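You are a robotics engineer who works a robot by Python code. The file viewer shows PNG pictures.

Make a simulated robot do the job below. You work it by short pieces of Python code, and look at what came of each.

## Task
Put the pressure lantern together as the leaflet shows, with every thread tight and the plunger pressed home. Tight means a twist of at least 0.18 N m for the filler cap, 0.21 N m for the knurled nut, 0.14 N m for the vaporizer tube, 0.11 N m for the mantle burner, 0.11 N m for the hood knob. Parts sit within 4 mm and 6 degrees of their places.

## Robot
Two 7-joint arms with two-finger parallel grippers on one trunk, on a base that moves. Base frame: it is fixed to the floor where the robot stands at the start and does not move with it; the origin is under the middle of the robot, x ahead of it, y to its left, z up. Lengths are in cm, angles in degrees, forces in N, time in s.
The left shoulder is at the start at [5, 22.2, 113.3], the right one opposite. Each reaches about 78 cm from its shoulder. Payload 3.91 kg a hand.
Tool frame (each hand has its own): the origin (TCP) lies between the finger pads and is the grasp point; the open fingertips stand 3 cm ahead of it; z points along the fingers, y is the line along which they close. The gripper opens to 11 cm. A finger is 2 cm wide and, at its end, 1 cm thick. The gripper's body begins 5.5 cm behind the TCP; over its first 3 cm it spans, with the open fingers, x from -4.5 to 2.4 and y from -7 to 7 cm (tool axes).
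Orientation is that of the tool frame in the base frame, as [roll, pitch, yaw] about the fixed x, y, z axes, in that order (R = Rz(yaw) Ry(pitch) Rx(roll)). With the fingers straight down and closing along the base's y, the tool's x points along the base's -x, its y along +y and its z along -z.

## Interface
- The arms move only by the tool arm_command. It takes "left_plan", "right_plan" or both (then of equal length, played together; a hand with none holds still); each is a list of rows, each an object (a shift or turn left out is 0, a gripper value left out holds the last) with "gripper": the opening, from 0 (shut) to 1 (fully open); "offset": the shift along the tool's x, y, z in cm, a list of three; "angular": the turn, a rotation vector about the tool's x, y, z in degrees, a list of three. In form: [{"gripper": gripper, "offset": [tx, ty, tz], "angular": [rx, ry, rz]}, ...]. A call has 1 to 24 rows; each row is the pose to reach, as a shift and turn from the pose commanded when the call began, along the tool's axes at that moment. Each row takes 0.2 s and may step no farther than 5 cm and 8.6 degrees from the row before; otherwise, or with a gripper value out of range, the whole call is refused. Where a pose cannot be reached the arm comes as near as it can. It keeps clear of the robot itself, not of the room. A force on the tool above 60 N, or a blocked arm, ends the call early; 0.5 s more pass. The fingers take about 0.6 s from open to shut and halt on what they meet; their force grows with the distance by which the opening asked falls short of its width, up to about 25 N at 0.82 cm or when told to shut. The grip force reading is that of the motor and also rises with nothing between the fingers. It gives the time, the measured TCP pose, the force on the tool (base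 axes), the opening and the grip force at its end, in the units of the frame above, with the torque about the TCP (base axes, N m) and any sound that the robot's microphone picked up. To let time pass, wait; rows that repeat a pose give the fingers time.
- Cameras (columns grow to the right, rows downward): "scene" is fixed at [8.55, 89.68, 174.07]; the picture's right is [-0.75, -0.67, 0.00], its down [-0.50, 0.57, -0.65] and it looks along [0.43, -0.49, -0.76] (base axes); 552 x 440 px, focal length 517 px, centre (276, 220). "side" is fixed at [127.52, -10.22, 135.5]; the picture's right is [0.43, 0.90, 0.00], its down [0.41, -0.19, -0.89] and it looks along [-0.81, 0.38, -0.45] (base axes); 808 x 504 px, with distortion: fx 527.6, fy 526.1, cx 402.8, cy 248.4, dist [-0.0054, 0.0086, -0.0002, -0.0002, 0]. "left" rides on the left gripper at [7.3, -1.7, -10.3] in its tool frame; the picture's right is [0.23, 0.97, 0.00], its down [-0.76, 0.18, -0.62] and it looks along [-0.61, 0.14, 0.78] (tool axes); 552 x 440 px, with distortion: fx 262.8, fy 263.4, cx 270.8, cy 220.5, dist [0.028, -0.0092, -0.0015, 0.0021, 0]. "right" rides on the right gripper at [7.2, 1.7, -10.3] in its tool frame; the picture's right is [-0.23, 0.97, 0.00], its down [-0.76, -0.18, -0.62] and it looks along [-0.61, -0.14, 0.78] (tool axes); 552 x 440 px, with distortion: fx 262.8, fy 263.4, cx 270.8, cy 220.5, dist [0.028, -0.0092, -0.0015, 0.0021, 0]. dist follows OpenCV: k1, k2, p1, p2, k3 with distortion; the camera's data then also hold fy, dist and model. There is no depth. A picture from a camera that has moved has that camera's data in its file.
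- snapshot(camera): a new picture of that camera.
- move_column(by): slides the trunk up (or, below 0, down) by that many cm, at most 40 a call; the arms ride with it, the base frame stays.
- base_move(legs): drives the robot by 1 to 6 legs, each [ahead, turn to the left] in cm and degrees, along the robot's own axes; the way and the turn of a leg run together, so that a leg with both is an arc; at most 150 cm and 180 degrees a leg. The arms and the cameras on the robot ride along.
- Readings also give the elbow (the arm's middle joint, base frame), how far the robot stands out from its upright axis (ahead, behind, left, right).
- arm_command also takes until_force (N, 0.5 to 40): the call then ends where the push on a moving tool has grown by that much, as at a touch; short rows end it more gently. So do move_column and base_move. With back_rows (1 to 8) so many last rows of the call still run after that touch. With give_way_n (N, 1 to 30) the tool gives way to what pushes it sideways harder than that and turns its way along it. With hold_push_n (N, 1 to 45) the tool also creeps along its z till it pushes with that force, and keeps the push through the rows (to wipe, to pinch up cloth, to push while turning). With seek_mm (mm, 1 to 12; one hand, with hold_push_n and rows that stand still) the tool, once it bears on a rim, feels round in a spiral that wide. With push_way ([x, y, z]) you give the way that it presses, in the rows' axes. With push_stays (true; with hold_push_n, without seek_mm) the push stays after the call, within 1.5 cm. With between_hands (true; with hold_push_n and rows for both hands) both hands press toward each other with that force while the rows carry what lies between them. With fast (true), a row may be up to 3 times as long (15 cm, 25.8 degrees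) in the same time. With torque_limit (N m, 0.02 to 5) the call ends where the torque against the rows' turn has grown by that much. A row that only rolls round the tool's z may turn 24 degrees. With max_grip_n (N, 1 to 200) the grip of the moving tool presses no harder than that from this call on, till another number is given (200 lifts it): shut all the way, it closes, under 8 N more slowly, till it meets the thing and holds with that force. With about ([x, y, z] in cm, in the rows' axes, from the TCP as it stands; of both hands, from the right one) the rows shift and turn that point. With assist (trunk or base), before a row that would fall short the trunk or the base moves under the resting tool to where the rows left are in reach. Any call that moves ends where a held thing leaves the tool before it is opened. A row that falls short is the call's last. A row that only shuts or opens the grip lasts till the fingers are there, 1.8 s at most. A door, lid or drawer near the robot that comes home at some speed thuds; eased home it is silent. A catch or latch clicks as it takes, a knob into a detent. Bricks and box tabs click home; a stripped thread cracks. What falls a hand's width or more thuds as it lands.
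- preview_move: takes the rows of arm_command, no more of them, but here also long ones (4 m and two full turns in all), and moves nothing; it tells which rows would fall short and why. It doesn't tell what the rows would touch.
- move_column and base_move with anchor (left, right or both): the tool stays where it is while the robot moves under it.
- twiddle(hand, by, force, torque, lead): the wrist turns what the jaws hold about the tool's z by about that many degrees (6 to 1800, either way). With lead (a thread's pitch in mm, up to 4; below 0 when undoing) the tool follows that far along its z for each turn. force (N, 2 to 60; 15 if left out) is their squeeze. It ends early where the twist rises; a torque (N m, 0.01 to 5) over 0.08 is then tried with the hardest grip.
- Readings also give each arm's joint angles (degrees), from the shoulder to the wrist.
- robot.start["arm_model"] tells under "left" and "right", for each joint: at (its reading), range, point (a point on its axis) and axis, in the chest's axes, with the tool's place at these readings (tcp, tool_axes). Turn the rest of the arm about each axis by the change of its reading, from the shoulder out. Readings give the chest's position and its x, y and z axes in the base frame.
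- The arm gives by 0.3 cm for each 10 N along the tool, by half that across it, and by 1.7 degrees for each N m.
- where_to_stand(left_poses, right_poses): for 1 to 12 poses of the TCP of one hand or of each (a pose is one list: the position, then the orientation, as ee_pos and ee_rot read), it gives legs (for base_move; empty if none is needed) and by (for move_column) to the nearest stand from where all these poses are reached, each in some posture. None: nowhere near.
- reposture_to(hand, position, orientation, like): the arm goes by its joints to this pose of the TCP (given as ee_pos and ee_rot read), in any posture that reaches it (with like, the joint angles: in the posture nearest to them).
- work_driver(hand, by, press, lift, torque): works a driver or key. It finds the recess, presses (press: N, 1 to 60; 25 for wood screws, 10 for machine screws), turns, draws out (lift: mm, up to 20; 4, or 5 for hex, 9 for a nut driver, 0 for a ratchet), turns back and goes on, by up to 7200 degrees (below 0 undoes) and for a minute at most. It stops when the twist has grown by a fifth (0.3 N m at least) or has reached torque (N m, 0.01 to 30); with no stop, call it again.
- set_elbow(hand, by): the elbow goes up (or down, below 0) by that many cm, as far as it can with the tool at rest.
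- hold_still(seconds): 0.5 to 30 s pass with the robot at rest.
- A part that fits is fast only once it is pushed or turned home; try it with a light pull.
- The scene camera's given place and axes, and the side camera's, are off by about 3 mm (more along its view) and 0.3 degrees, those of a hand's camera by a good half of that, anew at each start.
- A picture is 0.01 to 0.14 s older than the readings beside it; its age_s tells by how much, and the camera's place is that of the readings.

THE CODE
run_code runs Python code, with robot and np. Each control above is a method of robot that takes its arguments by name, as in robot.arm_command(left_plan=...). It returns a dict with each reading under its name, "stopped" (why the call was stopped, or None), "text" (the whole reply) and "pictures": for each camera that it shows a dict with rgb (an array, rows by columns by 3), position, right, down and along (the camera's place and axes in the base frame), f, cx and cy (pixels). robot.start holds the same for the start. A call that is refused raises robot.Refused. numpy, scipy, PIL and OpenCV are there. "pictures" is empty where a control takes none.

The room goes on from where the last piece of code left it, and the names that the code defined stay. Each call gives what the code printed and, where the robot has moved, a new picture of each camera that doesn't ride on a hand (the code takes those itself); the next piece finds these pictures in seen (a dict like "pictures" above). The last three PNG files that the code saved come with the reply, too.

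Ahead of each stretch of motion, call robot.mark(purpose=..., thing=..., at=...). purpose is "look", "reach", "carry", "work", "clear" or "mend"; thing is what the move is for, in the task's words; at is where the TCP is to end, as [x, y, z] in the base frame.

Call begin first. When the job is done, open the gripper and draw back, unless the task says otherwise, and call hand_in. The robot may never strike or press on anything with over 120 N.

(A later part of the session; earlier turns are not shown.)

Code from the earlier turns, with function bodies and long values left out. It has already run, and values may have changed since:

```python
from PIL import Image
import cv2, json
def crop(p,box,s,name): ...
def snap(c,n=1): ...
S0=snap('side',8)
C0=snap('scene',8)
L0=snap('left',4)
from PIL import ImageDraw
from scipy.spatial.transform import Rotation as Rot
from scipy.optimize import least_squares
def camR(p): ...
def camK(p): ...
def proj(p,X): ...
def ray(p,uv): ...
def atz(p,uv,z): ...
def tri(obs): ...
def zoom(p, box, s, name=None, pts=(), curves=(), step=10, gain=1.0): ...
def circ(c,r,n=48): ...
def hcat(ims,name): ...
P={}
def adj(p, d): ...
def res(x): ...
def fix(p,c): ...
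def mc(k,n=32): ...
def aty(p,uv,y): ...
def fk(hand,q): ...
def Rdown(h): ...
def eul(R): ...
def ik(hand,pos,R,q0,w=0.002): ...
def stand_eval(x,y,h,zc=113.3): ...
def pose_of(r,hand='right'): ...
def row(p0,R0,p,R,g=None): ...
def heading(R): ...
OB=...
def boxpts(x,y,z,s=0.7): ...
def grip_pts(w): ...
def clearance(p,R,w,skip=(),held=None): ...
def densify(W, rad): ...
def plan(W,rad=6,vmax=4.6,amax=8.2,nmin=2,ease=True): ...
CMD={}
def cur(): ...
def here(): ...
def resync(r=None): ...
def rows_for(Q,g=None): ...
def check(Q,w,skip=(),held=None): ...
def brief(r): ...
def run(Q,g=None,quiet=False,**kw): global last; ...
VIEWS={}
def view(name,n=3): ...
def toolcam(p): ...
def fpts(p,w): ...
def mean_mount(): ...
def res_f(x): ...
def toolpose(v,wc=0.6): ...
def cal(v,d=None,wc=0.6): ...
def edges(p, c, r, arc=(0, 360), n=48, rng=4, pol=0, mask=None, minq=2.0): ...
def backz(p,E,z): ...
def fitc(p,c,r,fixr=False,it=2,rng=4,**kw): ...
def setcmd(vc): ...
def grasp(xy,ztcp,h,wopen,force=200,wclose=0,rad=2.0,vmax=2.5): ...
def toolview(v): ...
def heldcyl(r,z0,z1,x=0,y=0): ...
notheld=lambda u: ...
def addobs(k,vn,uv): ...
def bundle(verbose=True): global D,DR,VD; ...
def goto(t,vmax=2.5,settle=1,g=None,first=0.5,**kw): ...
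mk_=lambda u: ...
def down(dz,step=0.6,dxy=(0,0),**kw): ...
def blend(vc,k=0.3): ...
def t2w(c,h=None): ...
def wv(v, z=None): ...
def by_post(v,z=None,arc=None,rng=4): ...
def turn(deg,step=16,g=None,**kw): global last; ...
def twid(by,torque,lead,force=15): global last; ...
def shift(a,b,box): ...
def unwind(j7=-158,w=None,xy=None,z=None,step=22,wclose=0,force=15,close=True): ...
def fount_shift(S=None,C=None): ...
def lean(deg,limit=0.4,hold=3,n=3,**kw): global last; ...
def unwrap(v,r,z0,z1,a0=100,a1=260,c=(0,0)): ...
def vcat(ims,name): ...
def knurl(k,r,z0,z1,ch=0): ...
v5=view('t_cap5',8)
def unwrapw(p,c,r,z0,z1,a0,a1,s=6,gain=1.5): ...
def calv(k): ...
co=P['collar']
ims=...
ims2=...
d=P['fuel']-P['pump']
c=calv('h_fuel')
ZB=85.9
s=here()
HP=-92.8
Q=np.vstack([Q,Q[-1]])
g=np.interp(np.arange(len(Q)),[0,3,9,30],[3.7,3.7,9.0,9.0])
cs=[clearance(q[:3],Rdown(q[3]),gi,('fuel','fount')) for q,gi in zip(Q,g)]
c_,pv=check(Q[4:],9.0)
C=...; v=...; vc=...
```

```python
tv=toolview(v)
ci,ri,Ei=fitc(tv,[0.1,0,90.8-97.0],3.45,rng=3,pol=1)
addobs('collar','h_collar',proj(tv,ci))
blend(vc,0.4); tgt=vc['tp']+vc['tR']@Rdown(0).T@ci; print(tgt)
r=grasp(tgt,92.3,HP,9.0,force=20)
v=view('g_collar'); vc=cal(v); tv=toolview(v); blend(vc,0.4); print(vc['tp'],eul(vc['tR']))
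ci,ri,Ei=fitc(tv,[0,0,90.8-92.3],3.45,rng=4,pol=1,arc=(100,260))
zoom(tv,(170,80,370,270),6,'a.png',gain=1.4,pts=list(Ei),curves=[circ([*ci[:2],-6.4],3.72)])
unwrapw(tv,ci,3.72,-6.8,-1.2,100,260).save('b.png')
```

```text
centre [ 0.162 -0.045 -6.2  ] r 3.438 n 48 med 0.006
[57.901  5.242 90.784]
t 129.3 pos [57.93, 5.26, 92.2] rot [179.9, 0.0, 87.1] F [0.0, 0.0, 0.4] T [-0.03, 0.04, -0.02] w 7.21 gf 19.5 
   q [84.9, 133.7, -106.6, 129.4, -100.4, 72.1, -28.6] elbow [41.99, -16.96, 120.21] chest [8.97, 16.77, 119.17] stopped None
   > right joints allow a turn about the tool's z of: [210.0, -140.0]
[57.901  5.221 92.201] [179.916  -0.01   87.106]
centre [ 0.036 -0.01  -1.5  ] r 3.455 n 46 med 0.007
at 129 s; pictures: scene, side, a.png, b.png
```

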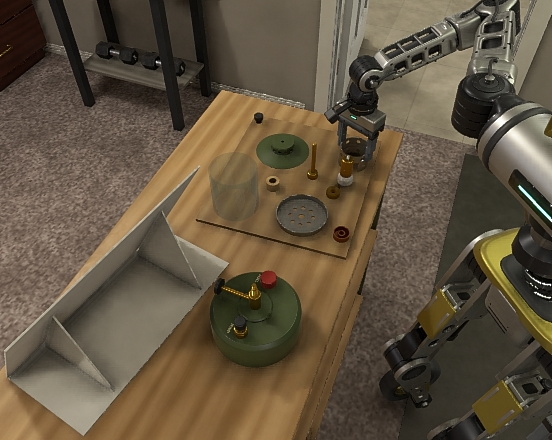

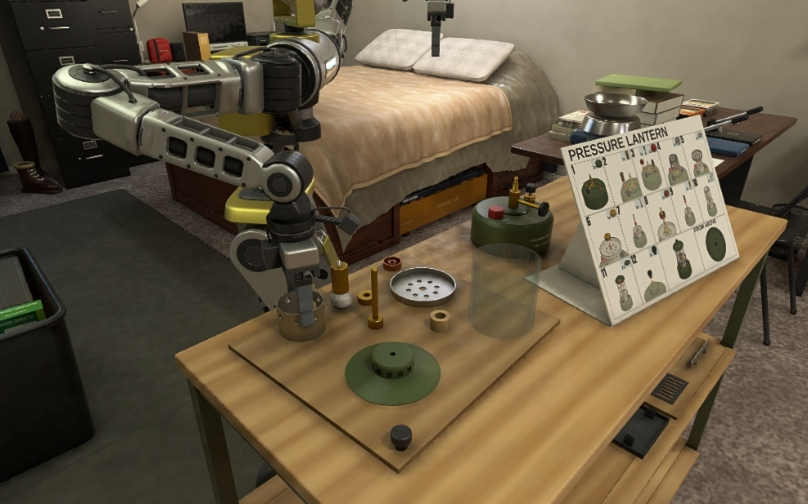

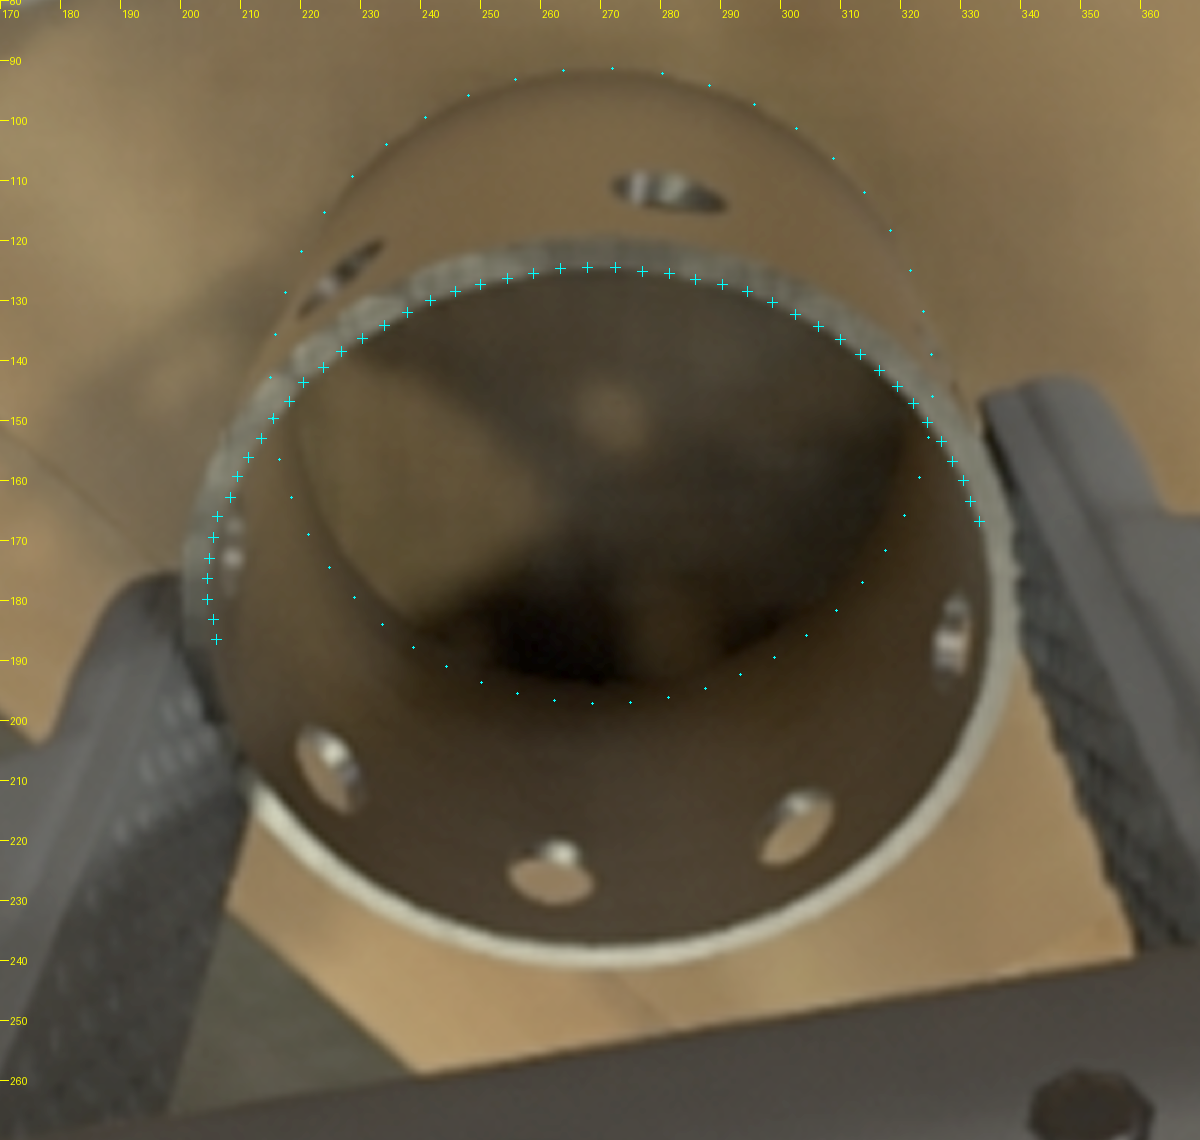

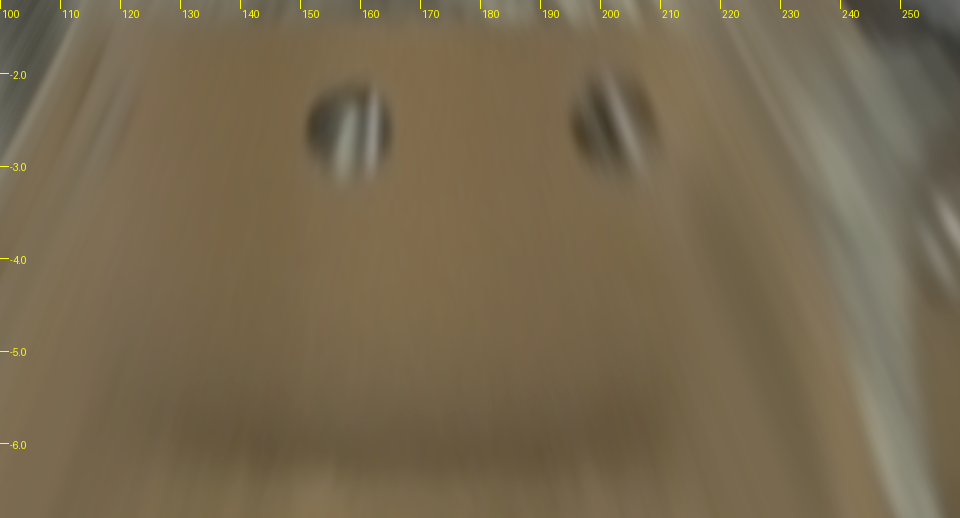

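```python
F0=P['shoulder'][:2].copy()
def fount_pose(S=None,C=None,use=None):
    S=S or snap('side',3); C=C or snap('scene',3); Sa=fix(S0,'S'); Ca=fix(C0,'C')
    pat=[('valveS',S0,S,Sa,(536,198,553,219),94.7),('textS',S0,S,Sa,(527,232,550,250),88.5),('postS',S0,S,Sa,(508,173,523,194),98),('valveC',C0,C,Ca,(209,274,228,296),94.7),('pumptextC',C0,C,Ca,(222,319,232,335),92.4),('rimC',C0,C,Ca,(212,335,300,370),87),('postC',C0,C,Ca,(245,280,262,310),96.6)]
    M=[]
    for nm,a,b,cam,box,z in pat:
        if use and nm not in use: continue
        try: d,q=shift(a,b,box)
        except Exception: continue
        if q<0.85: continue
        u=np.array([(box[0]+box[2])/2,(box[1]+box[3])/2]); X=atz(cam,u,z)
        if nm=='rimC': X=np.array([*F0,z]); u=proj(cam,X)
        M.append((nm,cam,X,u+d))
    def res(x):
        R=Rot.from_euler('z',x[2],degrees=True); c=np.array([*F0,0])
        return np.concatenate([proj(cam,R.apply(X-c)+c+[x[0],x[1],0])-u for _,cam,X,u in M]+[[x[2]*0.01]])
    s=least_squares(res,[0,0,0],loss='soft_l1',f_scale=0.15); print([m[0] for m in M],'shift',s.x,'res',s.fun); return F0+s.x[:2],s.x[2]
FX,FA=fount_pose(); print(FX,FA)
OB.pop('collar',None)
def set_fount(c):
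    for k,src in (('fount',0),('post',0)): OB[k]=(*c[:2],*OB[k][2:])
set_fount(FX)
HC=18.7+FA-225.2
s=here()
Q=plan([s,[s[0],s[1],106,HP],[58,28,109,-140],[FX[0]+2,FX[1]-5,109.5,HC+8],[FX[0],FX[1],109.5,HC],[FX[0],FX[1],107,HC]],rad=[5,10,3,1.5]); Q=np.vstack([Q,Q[-1]])
c_,pv=check(Q,7.3,held=heldcyl(3.75,1.5,6.4))
```

```text
['valveS', 'textS', 'postS', 'valveC', 'pumptextC', 'rimC', 'postC'] shift [-0.233  0.084 -0.655] res [ 0.008 -0.072 -0.082  0.066 -0.008  0.022  0.314  0.304  0.017  0.013 -0.208 -0.272 -0.122  0.013 -0.007]
[44.61  54.945] -0.6546628777234628
rows 20 min clearance (2.76, 'burner') at [ 57.901   5.233  94.511 -92.831] | every row is in reach
at 129 s; pictures: scene, side
```

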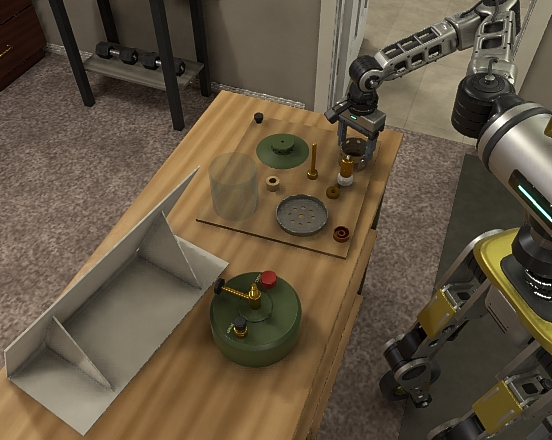

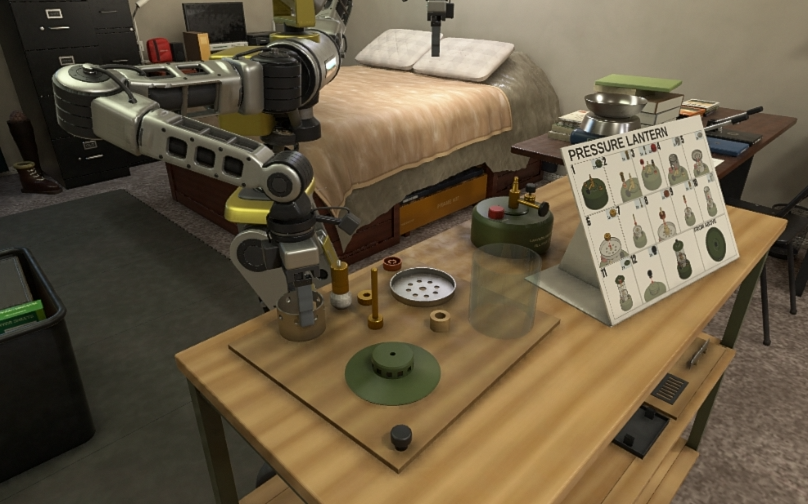

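```python
Q=plan([s,[s[0],s[1],106,HP],[58,28,109,-140],[FX[0]+2,FX[1]-5,109.5,HC+8],[FX[0],FX[1],109.5,HC],[FX[0],FX[1],103.0,HC]],rad=[5,10,3,1.5]); Q=np.vstack([Q,Q[-1]])
robot.mark(purpose='carry',thing='collar',at=[FX[0],FX[1],98.8])
r=run(Q)
v=view('h_collar2'); vc=cal(v); print(vc['tp'],eul(vc['tR']),CMD['p'],CMD['h'])
S=snap('side',3); C=snap('scene',3)
zoom(vc,(100,0,440,260),4.5,'a.png',gain=1.4,step=20,curves=[circ([*FX,96.6],1.06,24),circ([*FX,99.6],0.3,12),circ([*FX,92.5],3.2)])
hcat([zoom(fix(S,'S'),(470,150,560,235),9,gain=1.3),zoom(fix(C,'C'),(205,245,305,345),8,gain=1.3)],'b.png')
```

```text
t 133.7 pos [44.57, 54.96, 103.11] rot [180.0, 0.2, -27.0] F [-1.0, 1.1, -1.9] T [0.02, -0.02, -0.02] w 7.21 gf 20.0 
   q [88.6, 29.5, -82.6, 83.1, -91.9, 96.4, 142.3] elbow [55.18, 28.09, 119.06] chest [8.98, 16.79, 119.14] stopped None
   > right joints allow a turn about the tool's z of: [30.0, -310.0]
[ 44.532  54.919 103.11 ] [179.954   0.197 -27.08 ] [ 44.61   54.945 103.   ] -207.15466287772347
at 134 s; pictures: scene, side, a.png, b.png
```

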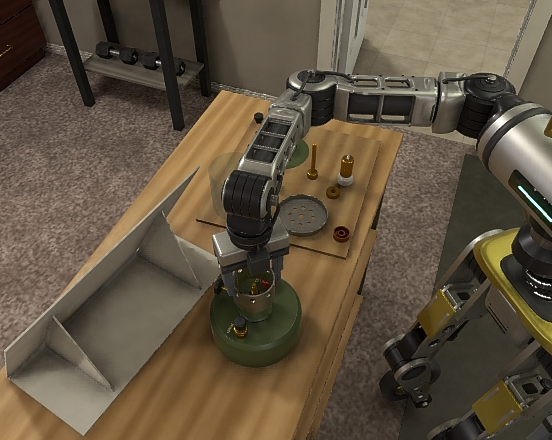

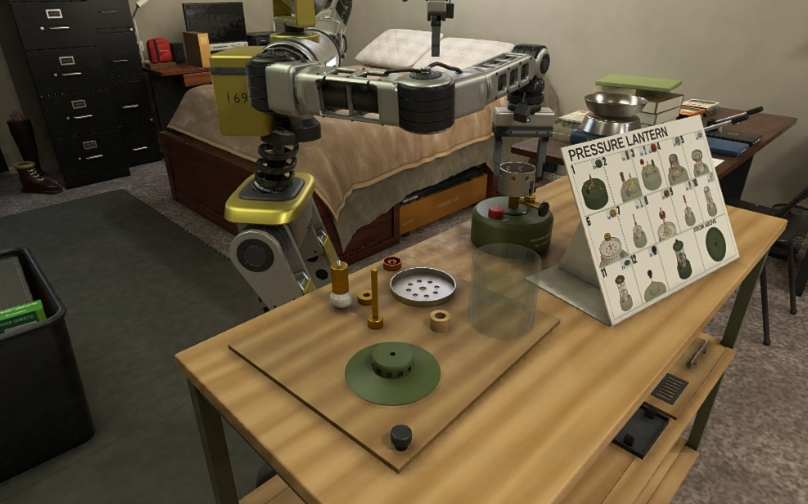

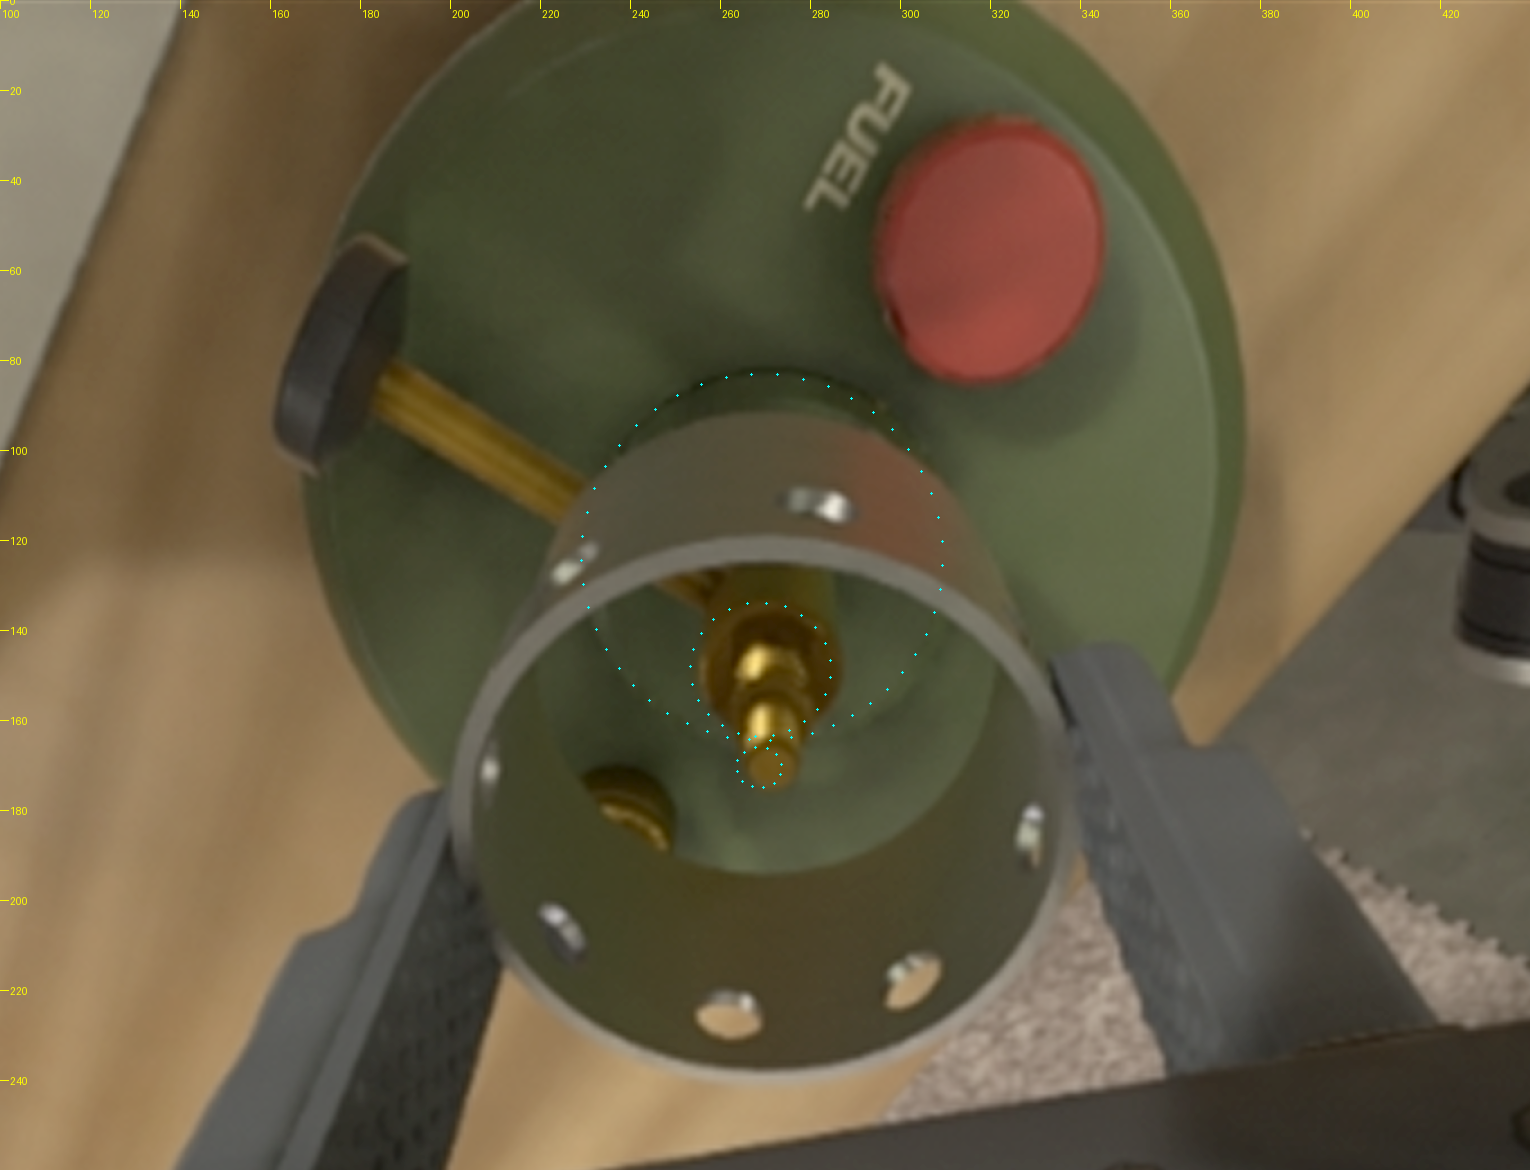

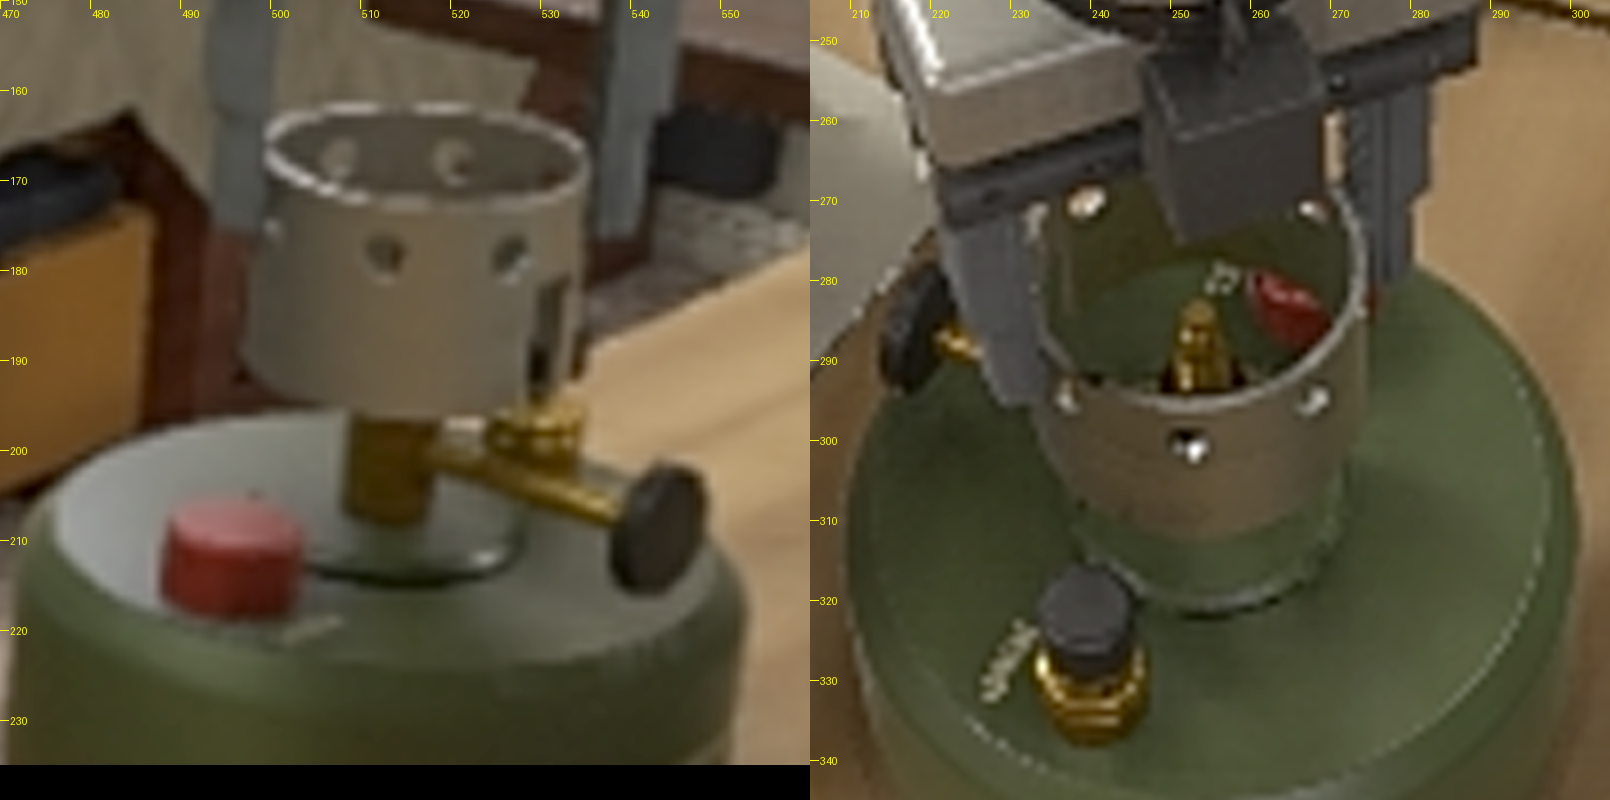

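```python
tv=toolview(v); zt=103.08
cs,_,Es=fitc(tv,[0,0,96.6-zt],1.065,fixr=True,arc=(60,300),rng=4)
ct,rt,Et=fitc(tv,atz(tv,(271.3,170.2),99.55-zt),0.36,arc=(-110,110),rng=2,pol=-1)
cc_,rc_,Ec_=fitc(tv,atz(tv,(320,56),94.2-zt),1.555,rng=4)
ci,ri,Ei=fitc(tv,[0,0,-1.42],3.45,rng=4,pol=1,arc=(100,260))
a_=atz(tv,(186,85.3),94.75-zt); b_=atz(tv,(226.5,110),94.75-zt)
print('stem',a_,b_,np.degrees(np.arctan2(*(a_-cs)[1::-1]))%360,np.degrees(np.arctan2(*(b_-cs)[1::-1]))%360,'cap dir',np.degrees(np.arctan2(*(cc_-cs)[1::-1]))%360+90,np.hypot(*(cc_-cs)[:2]))
print('post world',vc['tp']+vc['tR']@Rdown(0).T@cs)
zoom(tv,(170,20,360,200),7,'a.png',gain=1.5,pts=list(Es)+list(Et)+list(Ec_)+[a_,b_])
```

```text
centre [ 0.103  0.117 -6.48 ] r 1.065 n 48 med 0.033
centre [-0.012  0.076 -3.53 ] r 0.286 n 48 med 0.007
centre [-4.223  4.195 -8.88 ] r 1.519 n 48 med 0.025
centre [ 0.003 -0.002 -1.42 ] r 3.449 n 47 med 0.005
stem [-4.752 -4.502 -8.33 ] [-2.721 -2.45  -8.33 ] 223.57926521264946 222.27018109981017 cap dir 226.68117644293832 5.944861011928721
post world [44.365 54.867 96.63 ]
at 134 s; pictures: a.png
```

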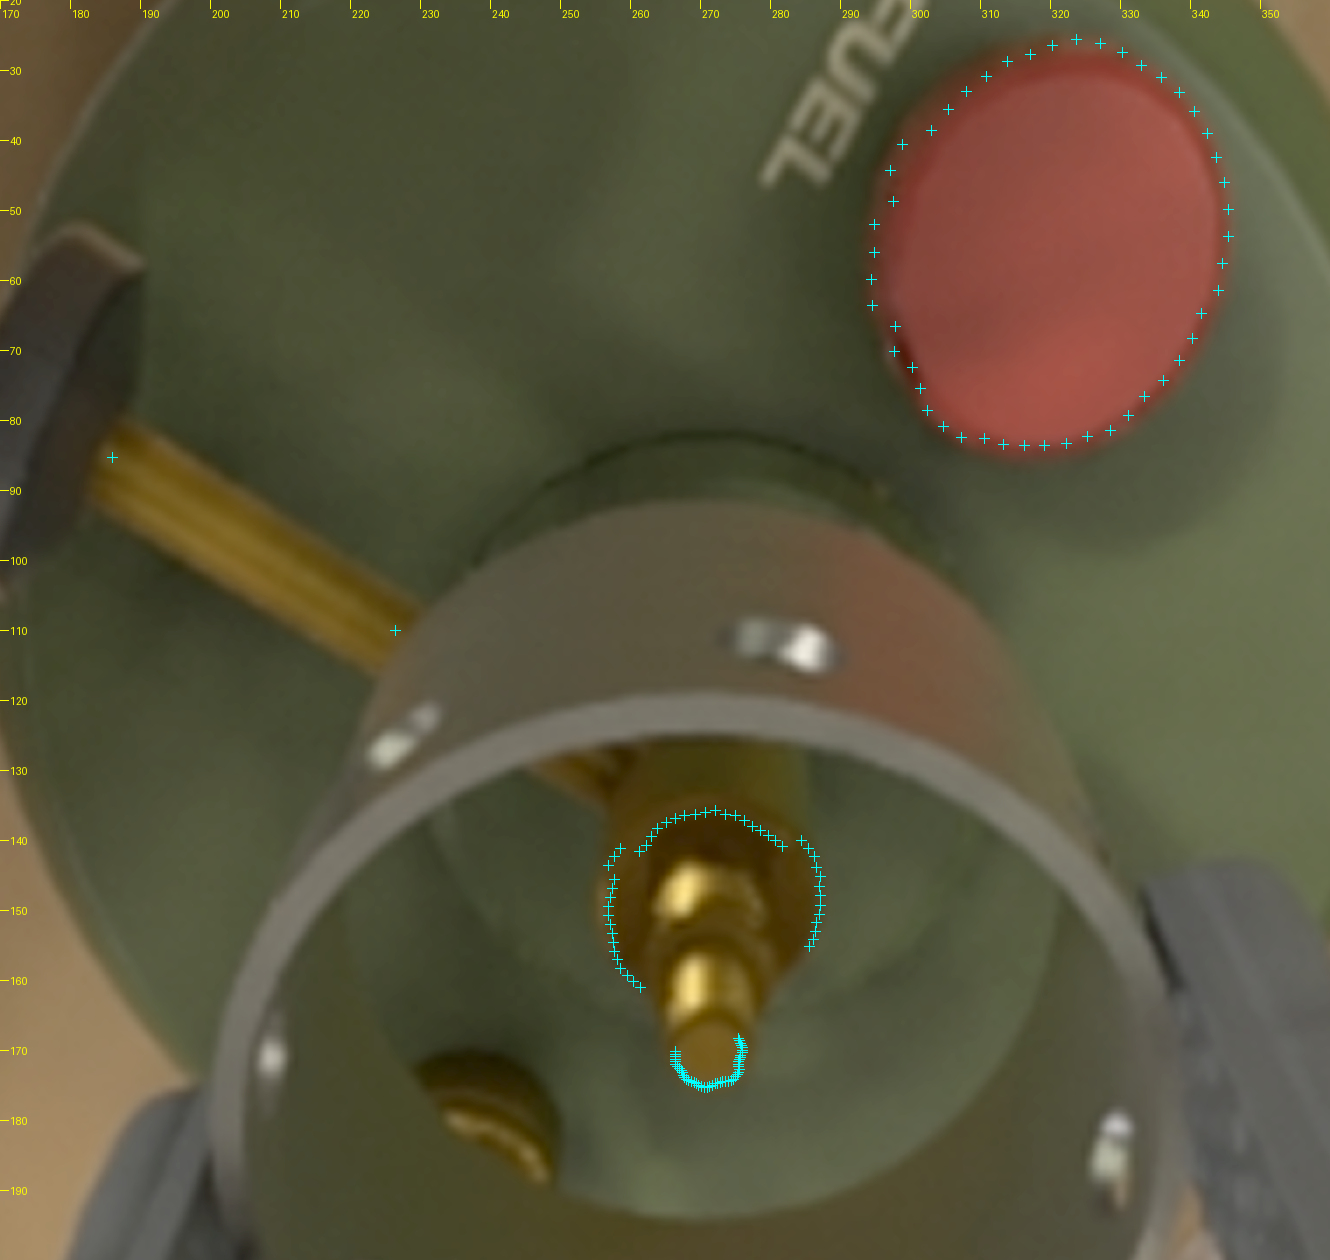

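```python
d=t2w([0.02,0.1,0])
r=down(4.8,step=0.45,dxy=d[:2],until_force=4)
v=view('i_collar'); vc=cal(v); tv=toolview(v); print(vc['tp'],eul(vc['tR']))
S=snap('side',3); C=snap('scene',3)
zoom(tv,(150,30,390,260),5,'a.png',gain=1.5,step=20)
hcat([zoom(fix(S,'S'),(470,160,560,235),9,gain=1.3),zoom(fix(C,'C'),(205,255,305,345),8,gain=1.3)],'b.png')
```

```text
t 136.5 pos [44.45, 54.91, 98.92] rot [180.0, 0.1, -26.9] F [-0.2, 0.3, 0.5] T [-0.05, 0.0, 0.0] w 7.21 gf 19.3 
   q [84.5, 29.7, -84.4, 83.7, -94.9, 92.2, 142.4] elbow [55.18, 27.91, 116.78] chest [8.97, 16.76, 119.13] stopped stopped in row 11 (right hand): the force on the tool changed by as much as was asked; the commanded pose now lies on the row's line, as far along as the tool got
   > right joints allow a turn about the tool's z of: [30.0, -310.0]
   > stopped in row 11 (right hand): the force on the tool changed by as much as was asked; the commanded pose now lies on the row's line, as far along as the tool got
[44.374 54.839 98.868] [179.906   0.232 -26.997]
at 137 s; pictures: scene, side, a.png, b.png
```

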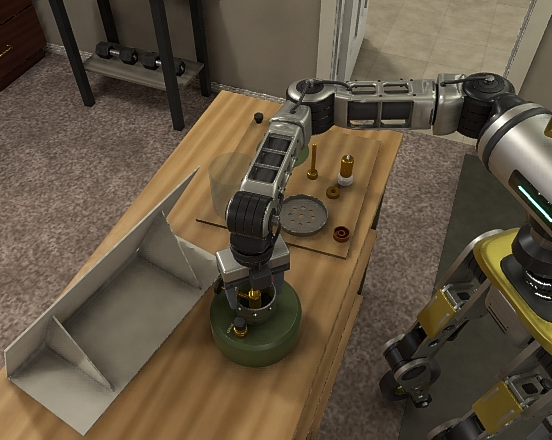

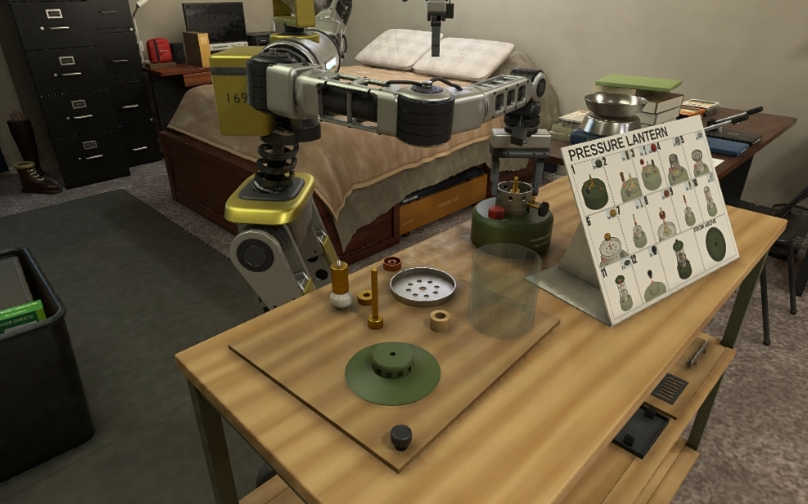

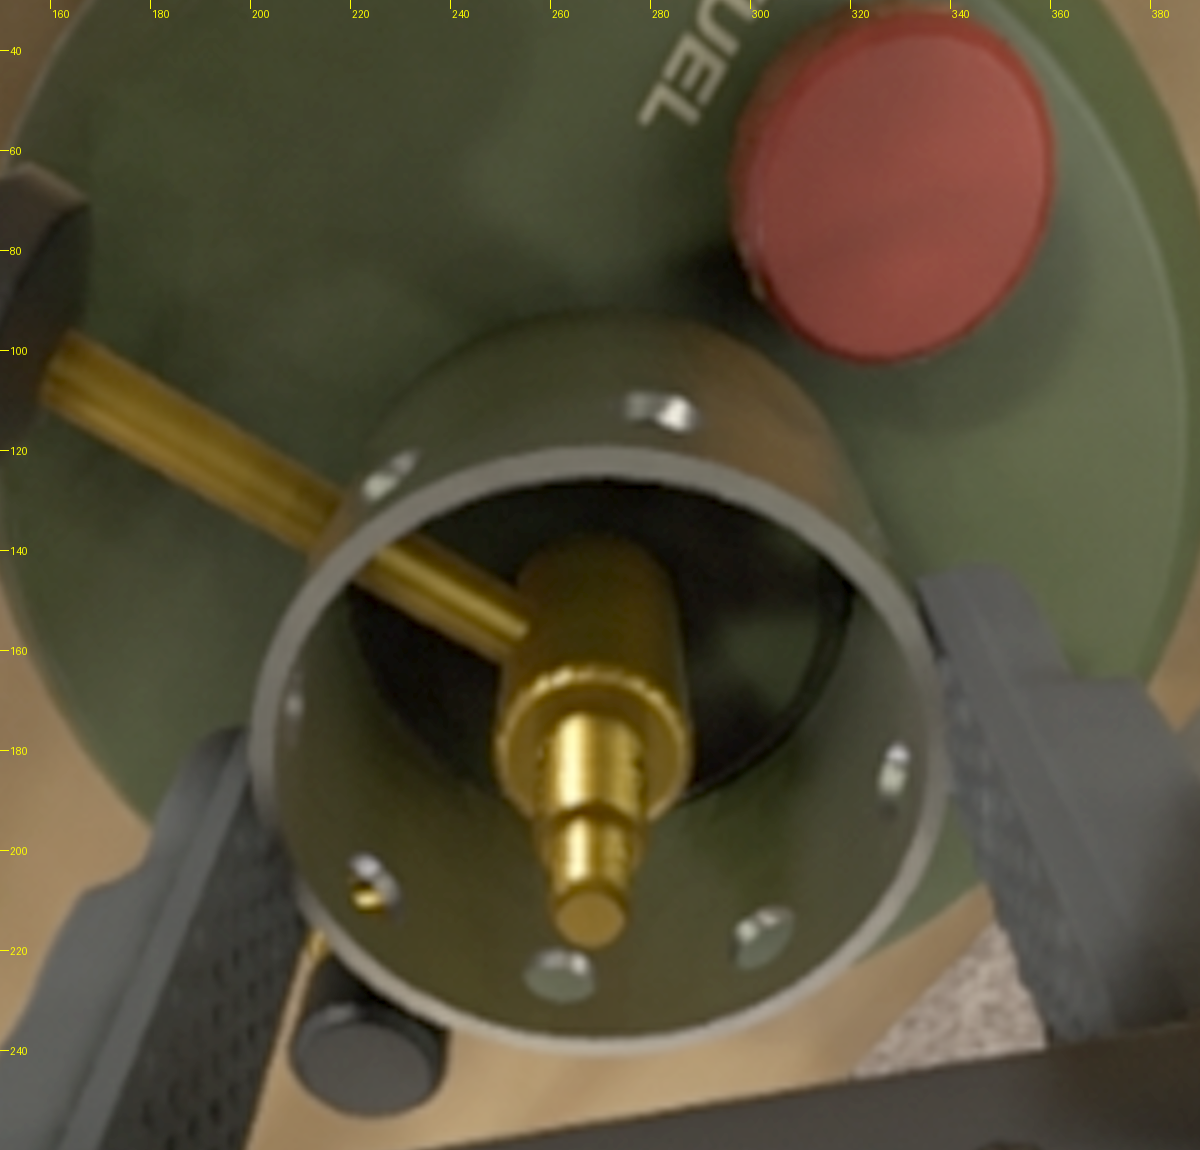

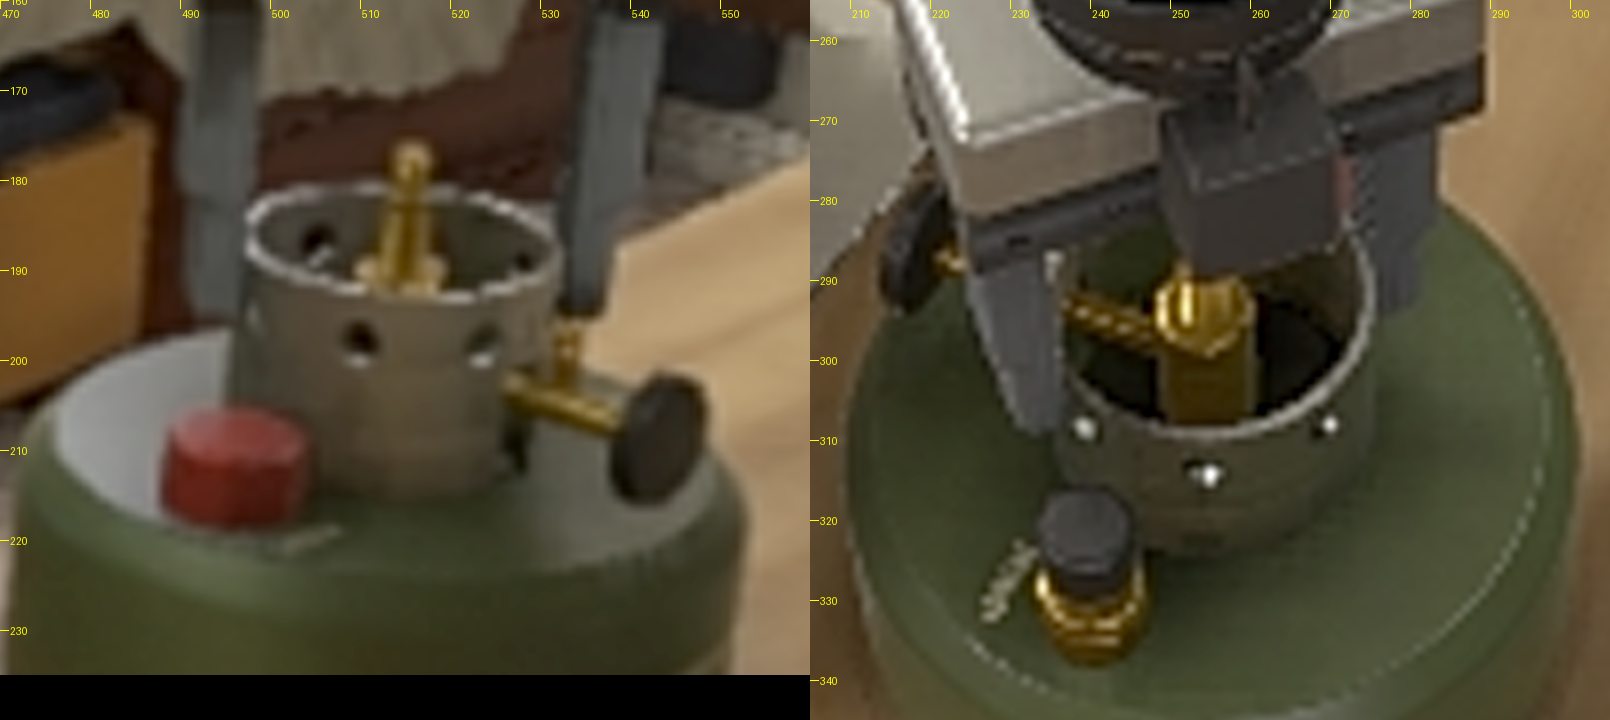

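```python
zt=98.89
cs,_,Es=fitc(tv,[0,-0.05,96.6-zt],1.065,fixr=True,arc=(70,290),rng=3,pol=-1)
ct,rt,Et=fitc(tv,atz(tv,(268.2,213.3),99.6-zt),0.33,arc=(-110,110),rng=2,pol=-1)
print('post world',vc['tp']+vc['tR']@Rdown(0).T@cs)
hp=calv('h_plunger'); tr=P['tray']
for z in (87.2,87.4,87.6):
    fitc(hp,[tr[0],tr[1],z],5.8,arc=(-100,30),rng=3,pol=-1)
    fitc(fix(S0,'S'),[tr[0],tr[1],z],5.7,rng=2,pol=-1,arc=(80,260))
for h in range(-290,40,10):
    print(h,clearance(np.array([*P['nut'][:2],ZB+3.35]),Rdown(h),4.6,skip=('nut','tray')),end='; ')
zoom(hp,(80,0,270,90),8,'a.png',curves=[circ([tr[0],tr[1],87.4],5.8,96),circ([tr[0],tr[1],87.4],5.55,96),circ([tr[0],tr[1],86.17],5.55,96)])
```

```text
centre [-0.071 -0.081 -2.29 ] r 1.065 n 48 med 0.010
centre [-0.061 -0.07   0.71 ] r 0.306 n 48 med 0.005
post world [44.465 54.879 96.577]
centre [55.705 27.952 87.2  ] r 5.875 n 45 med 0.004
centre [55.5   28.108 87.2  ] r 5.951 n 47 med 0.036
centre [55.758 27.975 87.4  ] r 5.824 n 45 med 0.006
centre [55.809 27.946 87.4  ] r 5.931 n 47 med 0.031
centre [55.811 28.001 87.6  ] r 5.774 n 45 med 0.006
centre [56.095 27.789 87.6  ] r 5.902 n 47 med 0.030
-290 (0.93, 'vap'); -280 (1.03, 'burner'); -270 (0.85, 'vap'); -260 (0.54, 'vap'); -250 (0.97, 'burner'); -240 (0.95, 'burner'); -230 (0.68, 'burner'); -220 (0.13, 'burner'); -210 (-0.53, 'burner'); -200 (-1.05, 'burner'); -190 (-1.01, 'burner'); -180 (-0.97, 'burner'); -170 (-1.0, 'burner'); -160 (-1.08, 'burner'); -150 (-0.6, 'burner'); -140 (0.05, 'burner'); -130 (0.63, 'burner'); -120 (0.38, 'burnerstud'); -110 (-0.12, 'burnerstud'); -100 (-0.15, 'burnerstud'); -90 (-0.15, 'burnerstud'); -80 (-0.15, 'burnerstud'); -70 (-0.09, 'burnerstud'); -60 (0.32, 'burnerstud'); -50 (0.68, 'burner'); -40 (0.13, 'burner'); -30 (-0.53, 'burner');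 -20 (-1.05, 'burner'); -10 (-1.01, 'burner'); 0 (-0.97, 'burner'); 10 (-1.0, 'burner'); 20 (-1.08, 'burner'); 30 (-0.6, 'burner');
at 137 s; pictures: a.png
```

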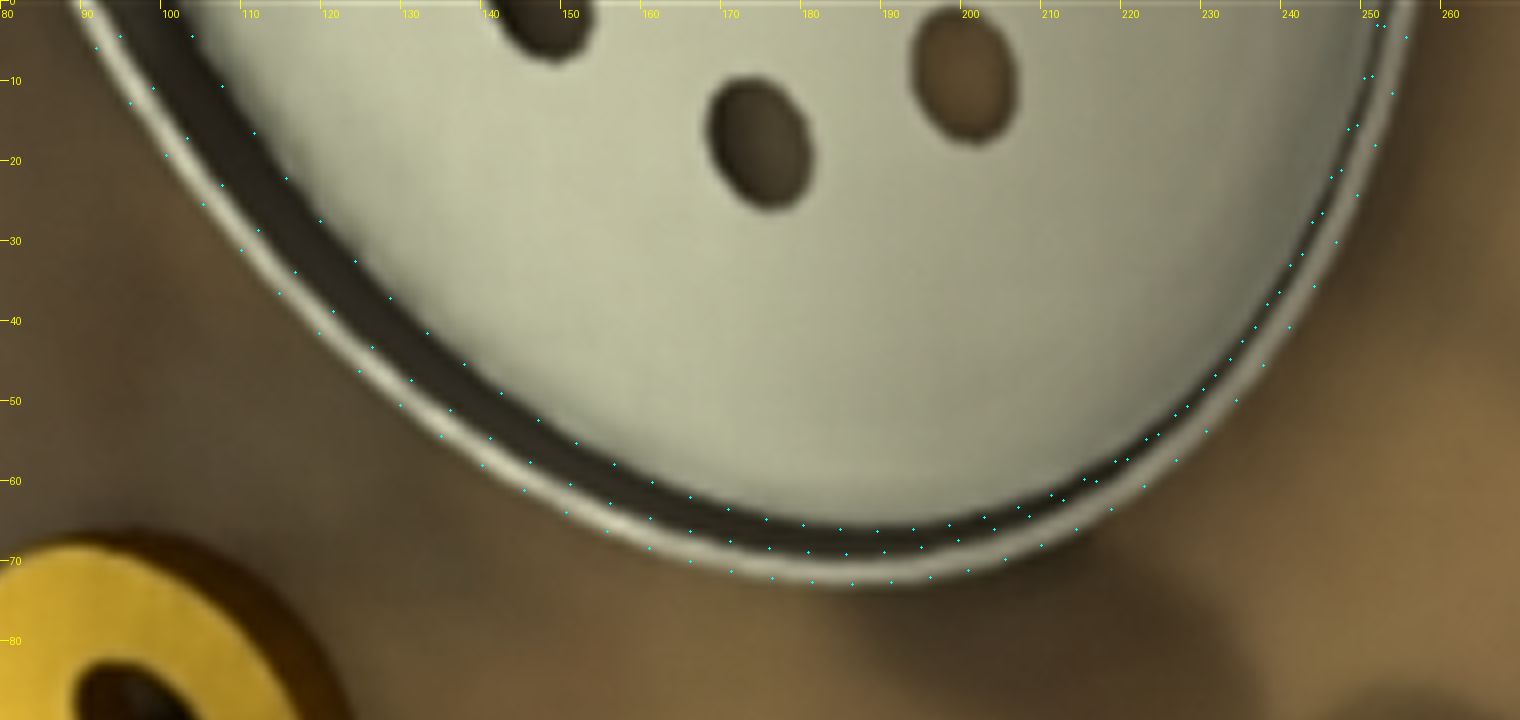

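```python
FX=np.array([44.47,54.88]); set_fount(FX); OB['collarin']=(*FX,3.75,97.45); OB['plungerin']=(42.68,60.42,1.15,96.5); OB['fuel']=(46.26,49.35,1.56,94.35)
CMD['p'][:2]=[44.45,54.88]
HT=-225.; tr=np.array([55.77,27.96]); pd=np.radians(HT+90); pin=tr+5.7*np.array([np.cos(pd),np.sin(pd)])
s=here()
Q=plan([s,[s[0],s[1],106,s[3]],[50,36,104,-220],[pin[0],pin[1],100,HT],[pin[0],pin[1],93,HT]],rad=[3,8,4]); Q=np.vstack([Q,Q[-1]])
g=np.interp(np.arange(len(Q)),[0,3,8,30],[8.2,8.2,2.2,2.2])
cs=[clearance(q[:3],Rdown(q[3]),gi,('collarin',)) for q,gi in zip(Q,g)]; print(cs)
c_,pv=check(Q[4:],2.2)
if min(c[0] for c in cs)>0.9 and pv.startswith('every'):
    robot.mark(purpose='clear',thing='collar',at=[s[0],s[1],105])
    r=robot.arm_command(right_plan=[{'gripper':8.2/11}]); last=r
    robot.mark(purpose='reach',thing='globe tray',at=[pin[0],pin[1],89.4])
    r=run(Q,g=g)
    v=view('h_tray'); vc=cal(v); print(vc['tp'],eul(vc['tR']),CMD['p'])
    zoom(vc,(0,0,552,300),3,'b.png',gain=1.2,step=50,curves=[circ([*tr,87.4],5.83),circ([*tr,86.17],0.66,16)])
    S=snap('side',3); C=snap('scene',3); print(fount_pose(S,C,use=('valveS','textS','valveC','pumptextC','rimC')))
    hcat([zoom(fix(S,'S'),(470,160,560,235),9,gain=1.3,curves=[circ([*FX,97.45],3.72)]),zoom(fix(C,'C'),(205,255,305,345),8,gain=1.3,curves=[circ([*FX,97.45],3.72)])],'a.png')
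```

```text
[(2.48, 'plungerin'), (3.4, 'post'), (3.14, 'post'), (4.95, 'post'), (7.84, 'fuel'), (9.57, 'fuel'), (11.79, 'globe'), (11.47, 'globe'), (10.55, 'tray'), (7.27, 'tray'), (4.29, 'tray'), (2.8, 'tray'), (2.8, 'tray')]
rows 9 min clearance (2.8, 'tray') at [  51.739   23.929   93.    -225.   ] | every row is in reach
t 139.9 pos [51.9, 23.86, 92.93] rot [179.9, 0.1, -45.1] F [-0.1, -0.2, 0.1] T [-0.01, 0.02, 0.0] w 2.2 gf 0.2 
   q [68.9, 94.1, -87.6, 135.9, -102.5, 76.0, 150.1] elbow [57.4, -3.64, 119.59] chest [8.97, 16.76, 119.14] stopped None
   > right joints allow a turn about the tool's z of: [20.0, -320.0]
[51.784 23.765 92.973] [179.896   0.174 -45.123] [51.739 23.929 93.   ]
['valveS', 'textS', 'valveC', 'pumptextC', 'rimC'] shift [-0.238  0.095 -0.698] res [ 0.05  -0.071 -0.069  0.073  0.257  0.272 -0.023  0.001 -0.216 -0.191 -0.007]
(array([44.605, 54.955]), np.float64(-0.6982888597901873))
at 140 s; pictures: scene, side, b.png, a.png
```

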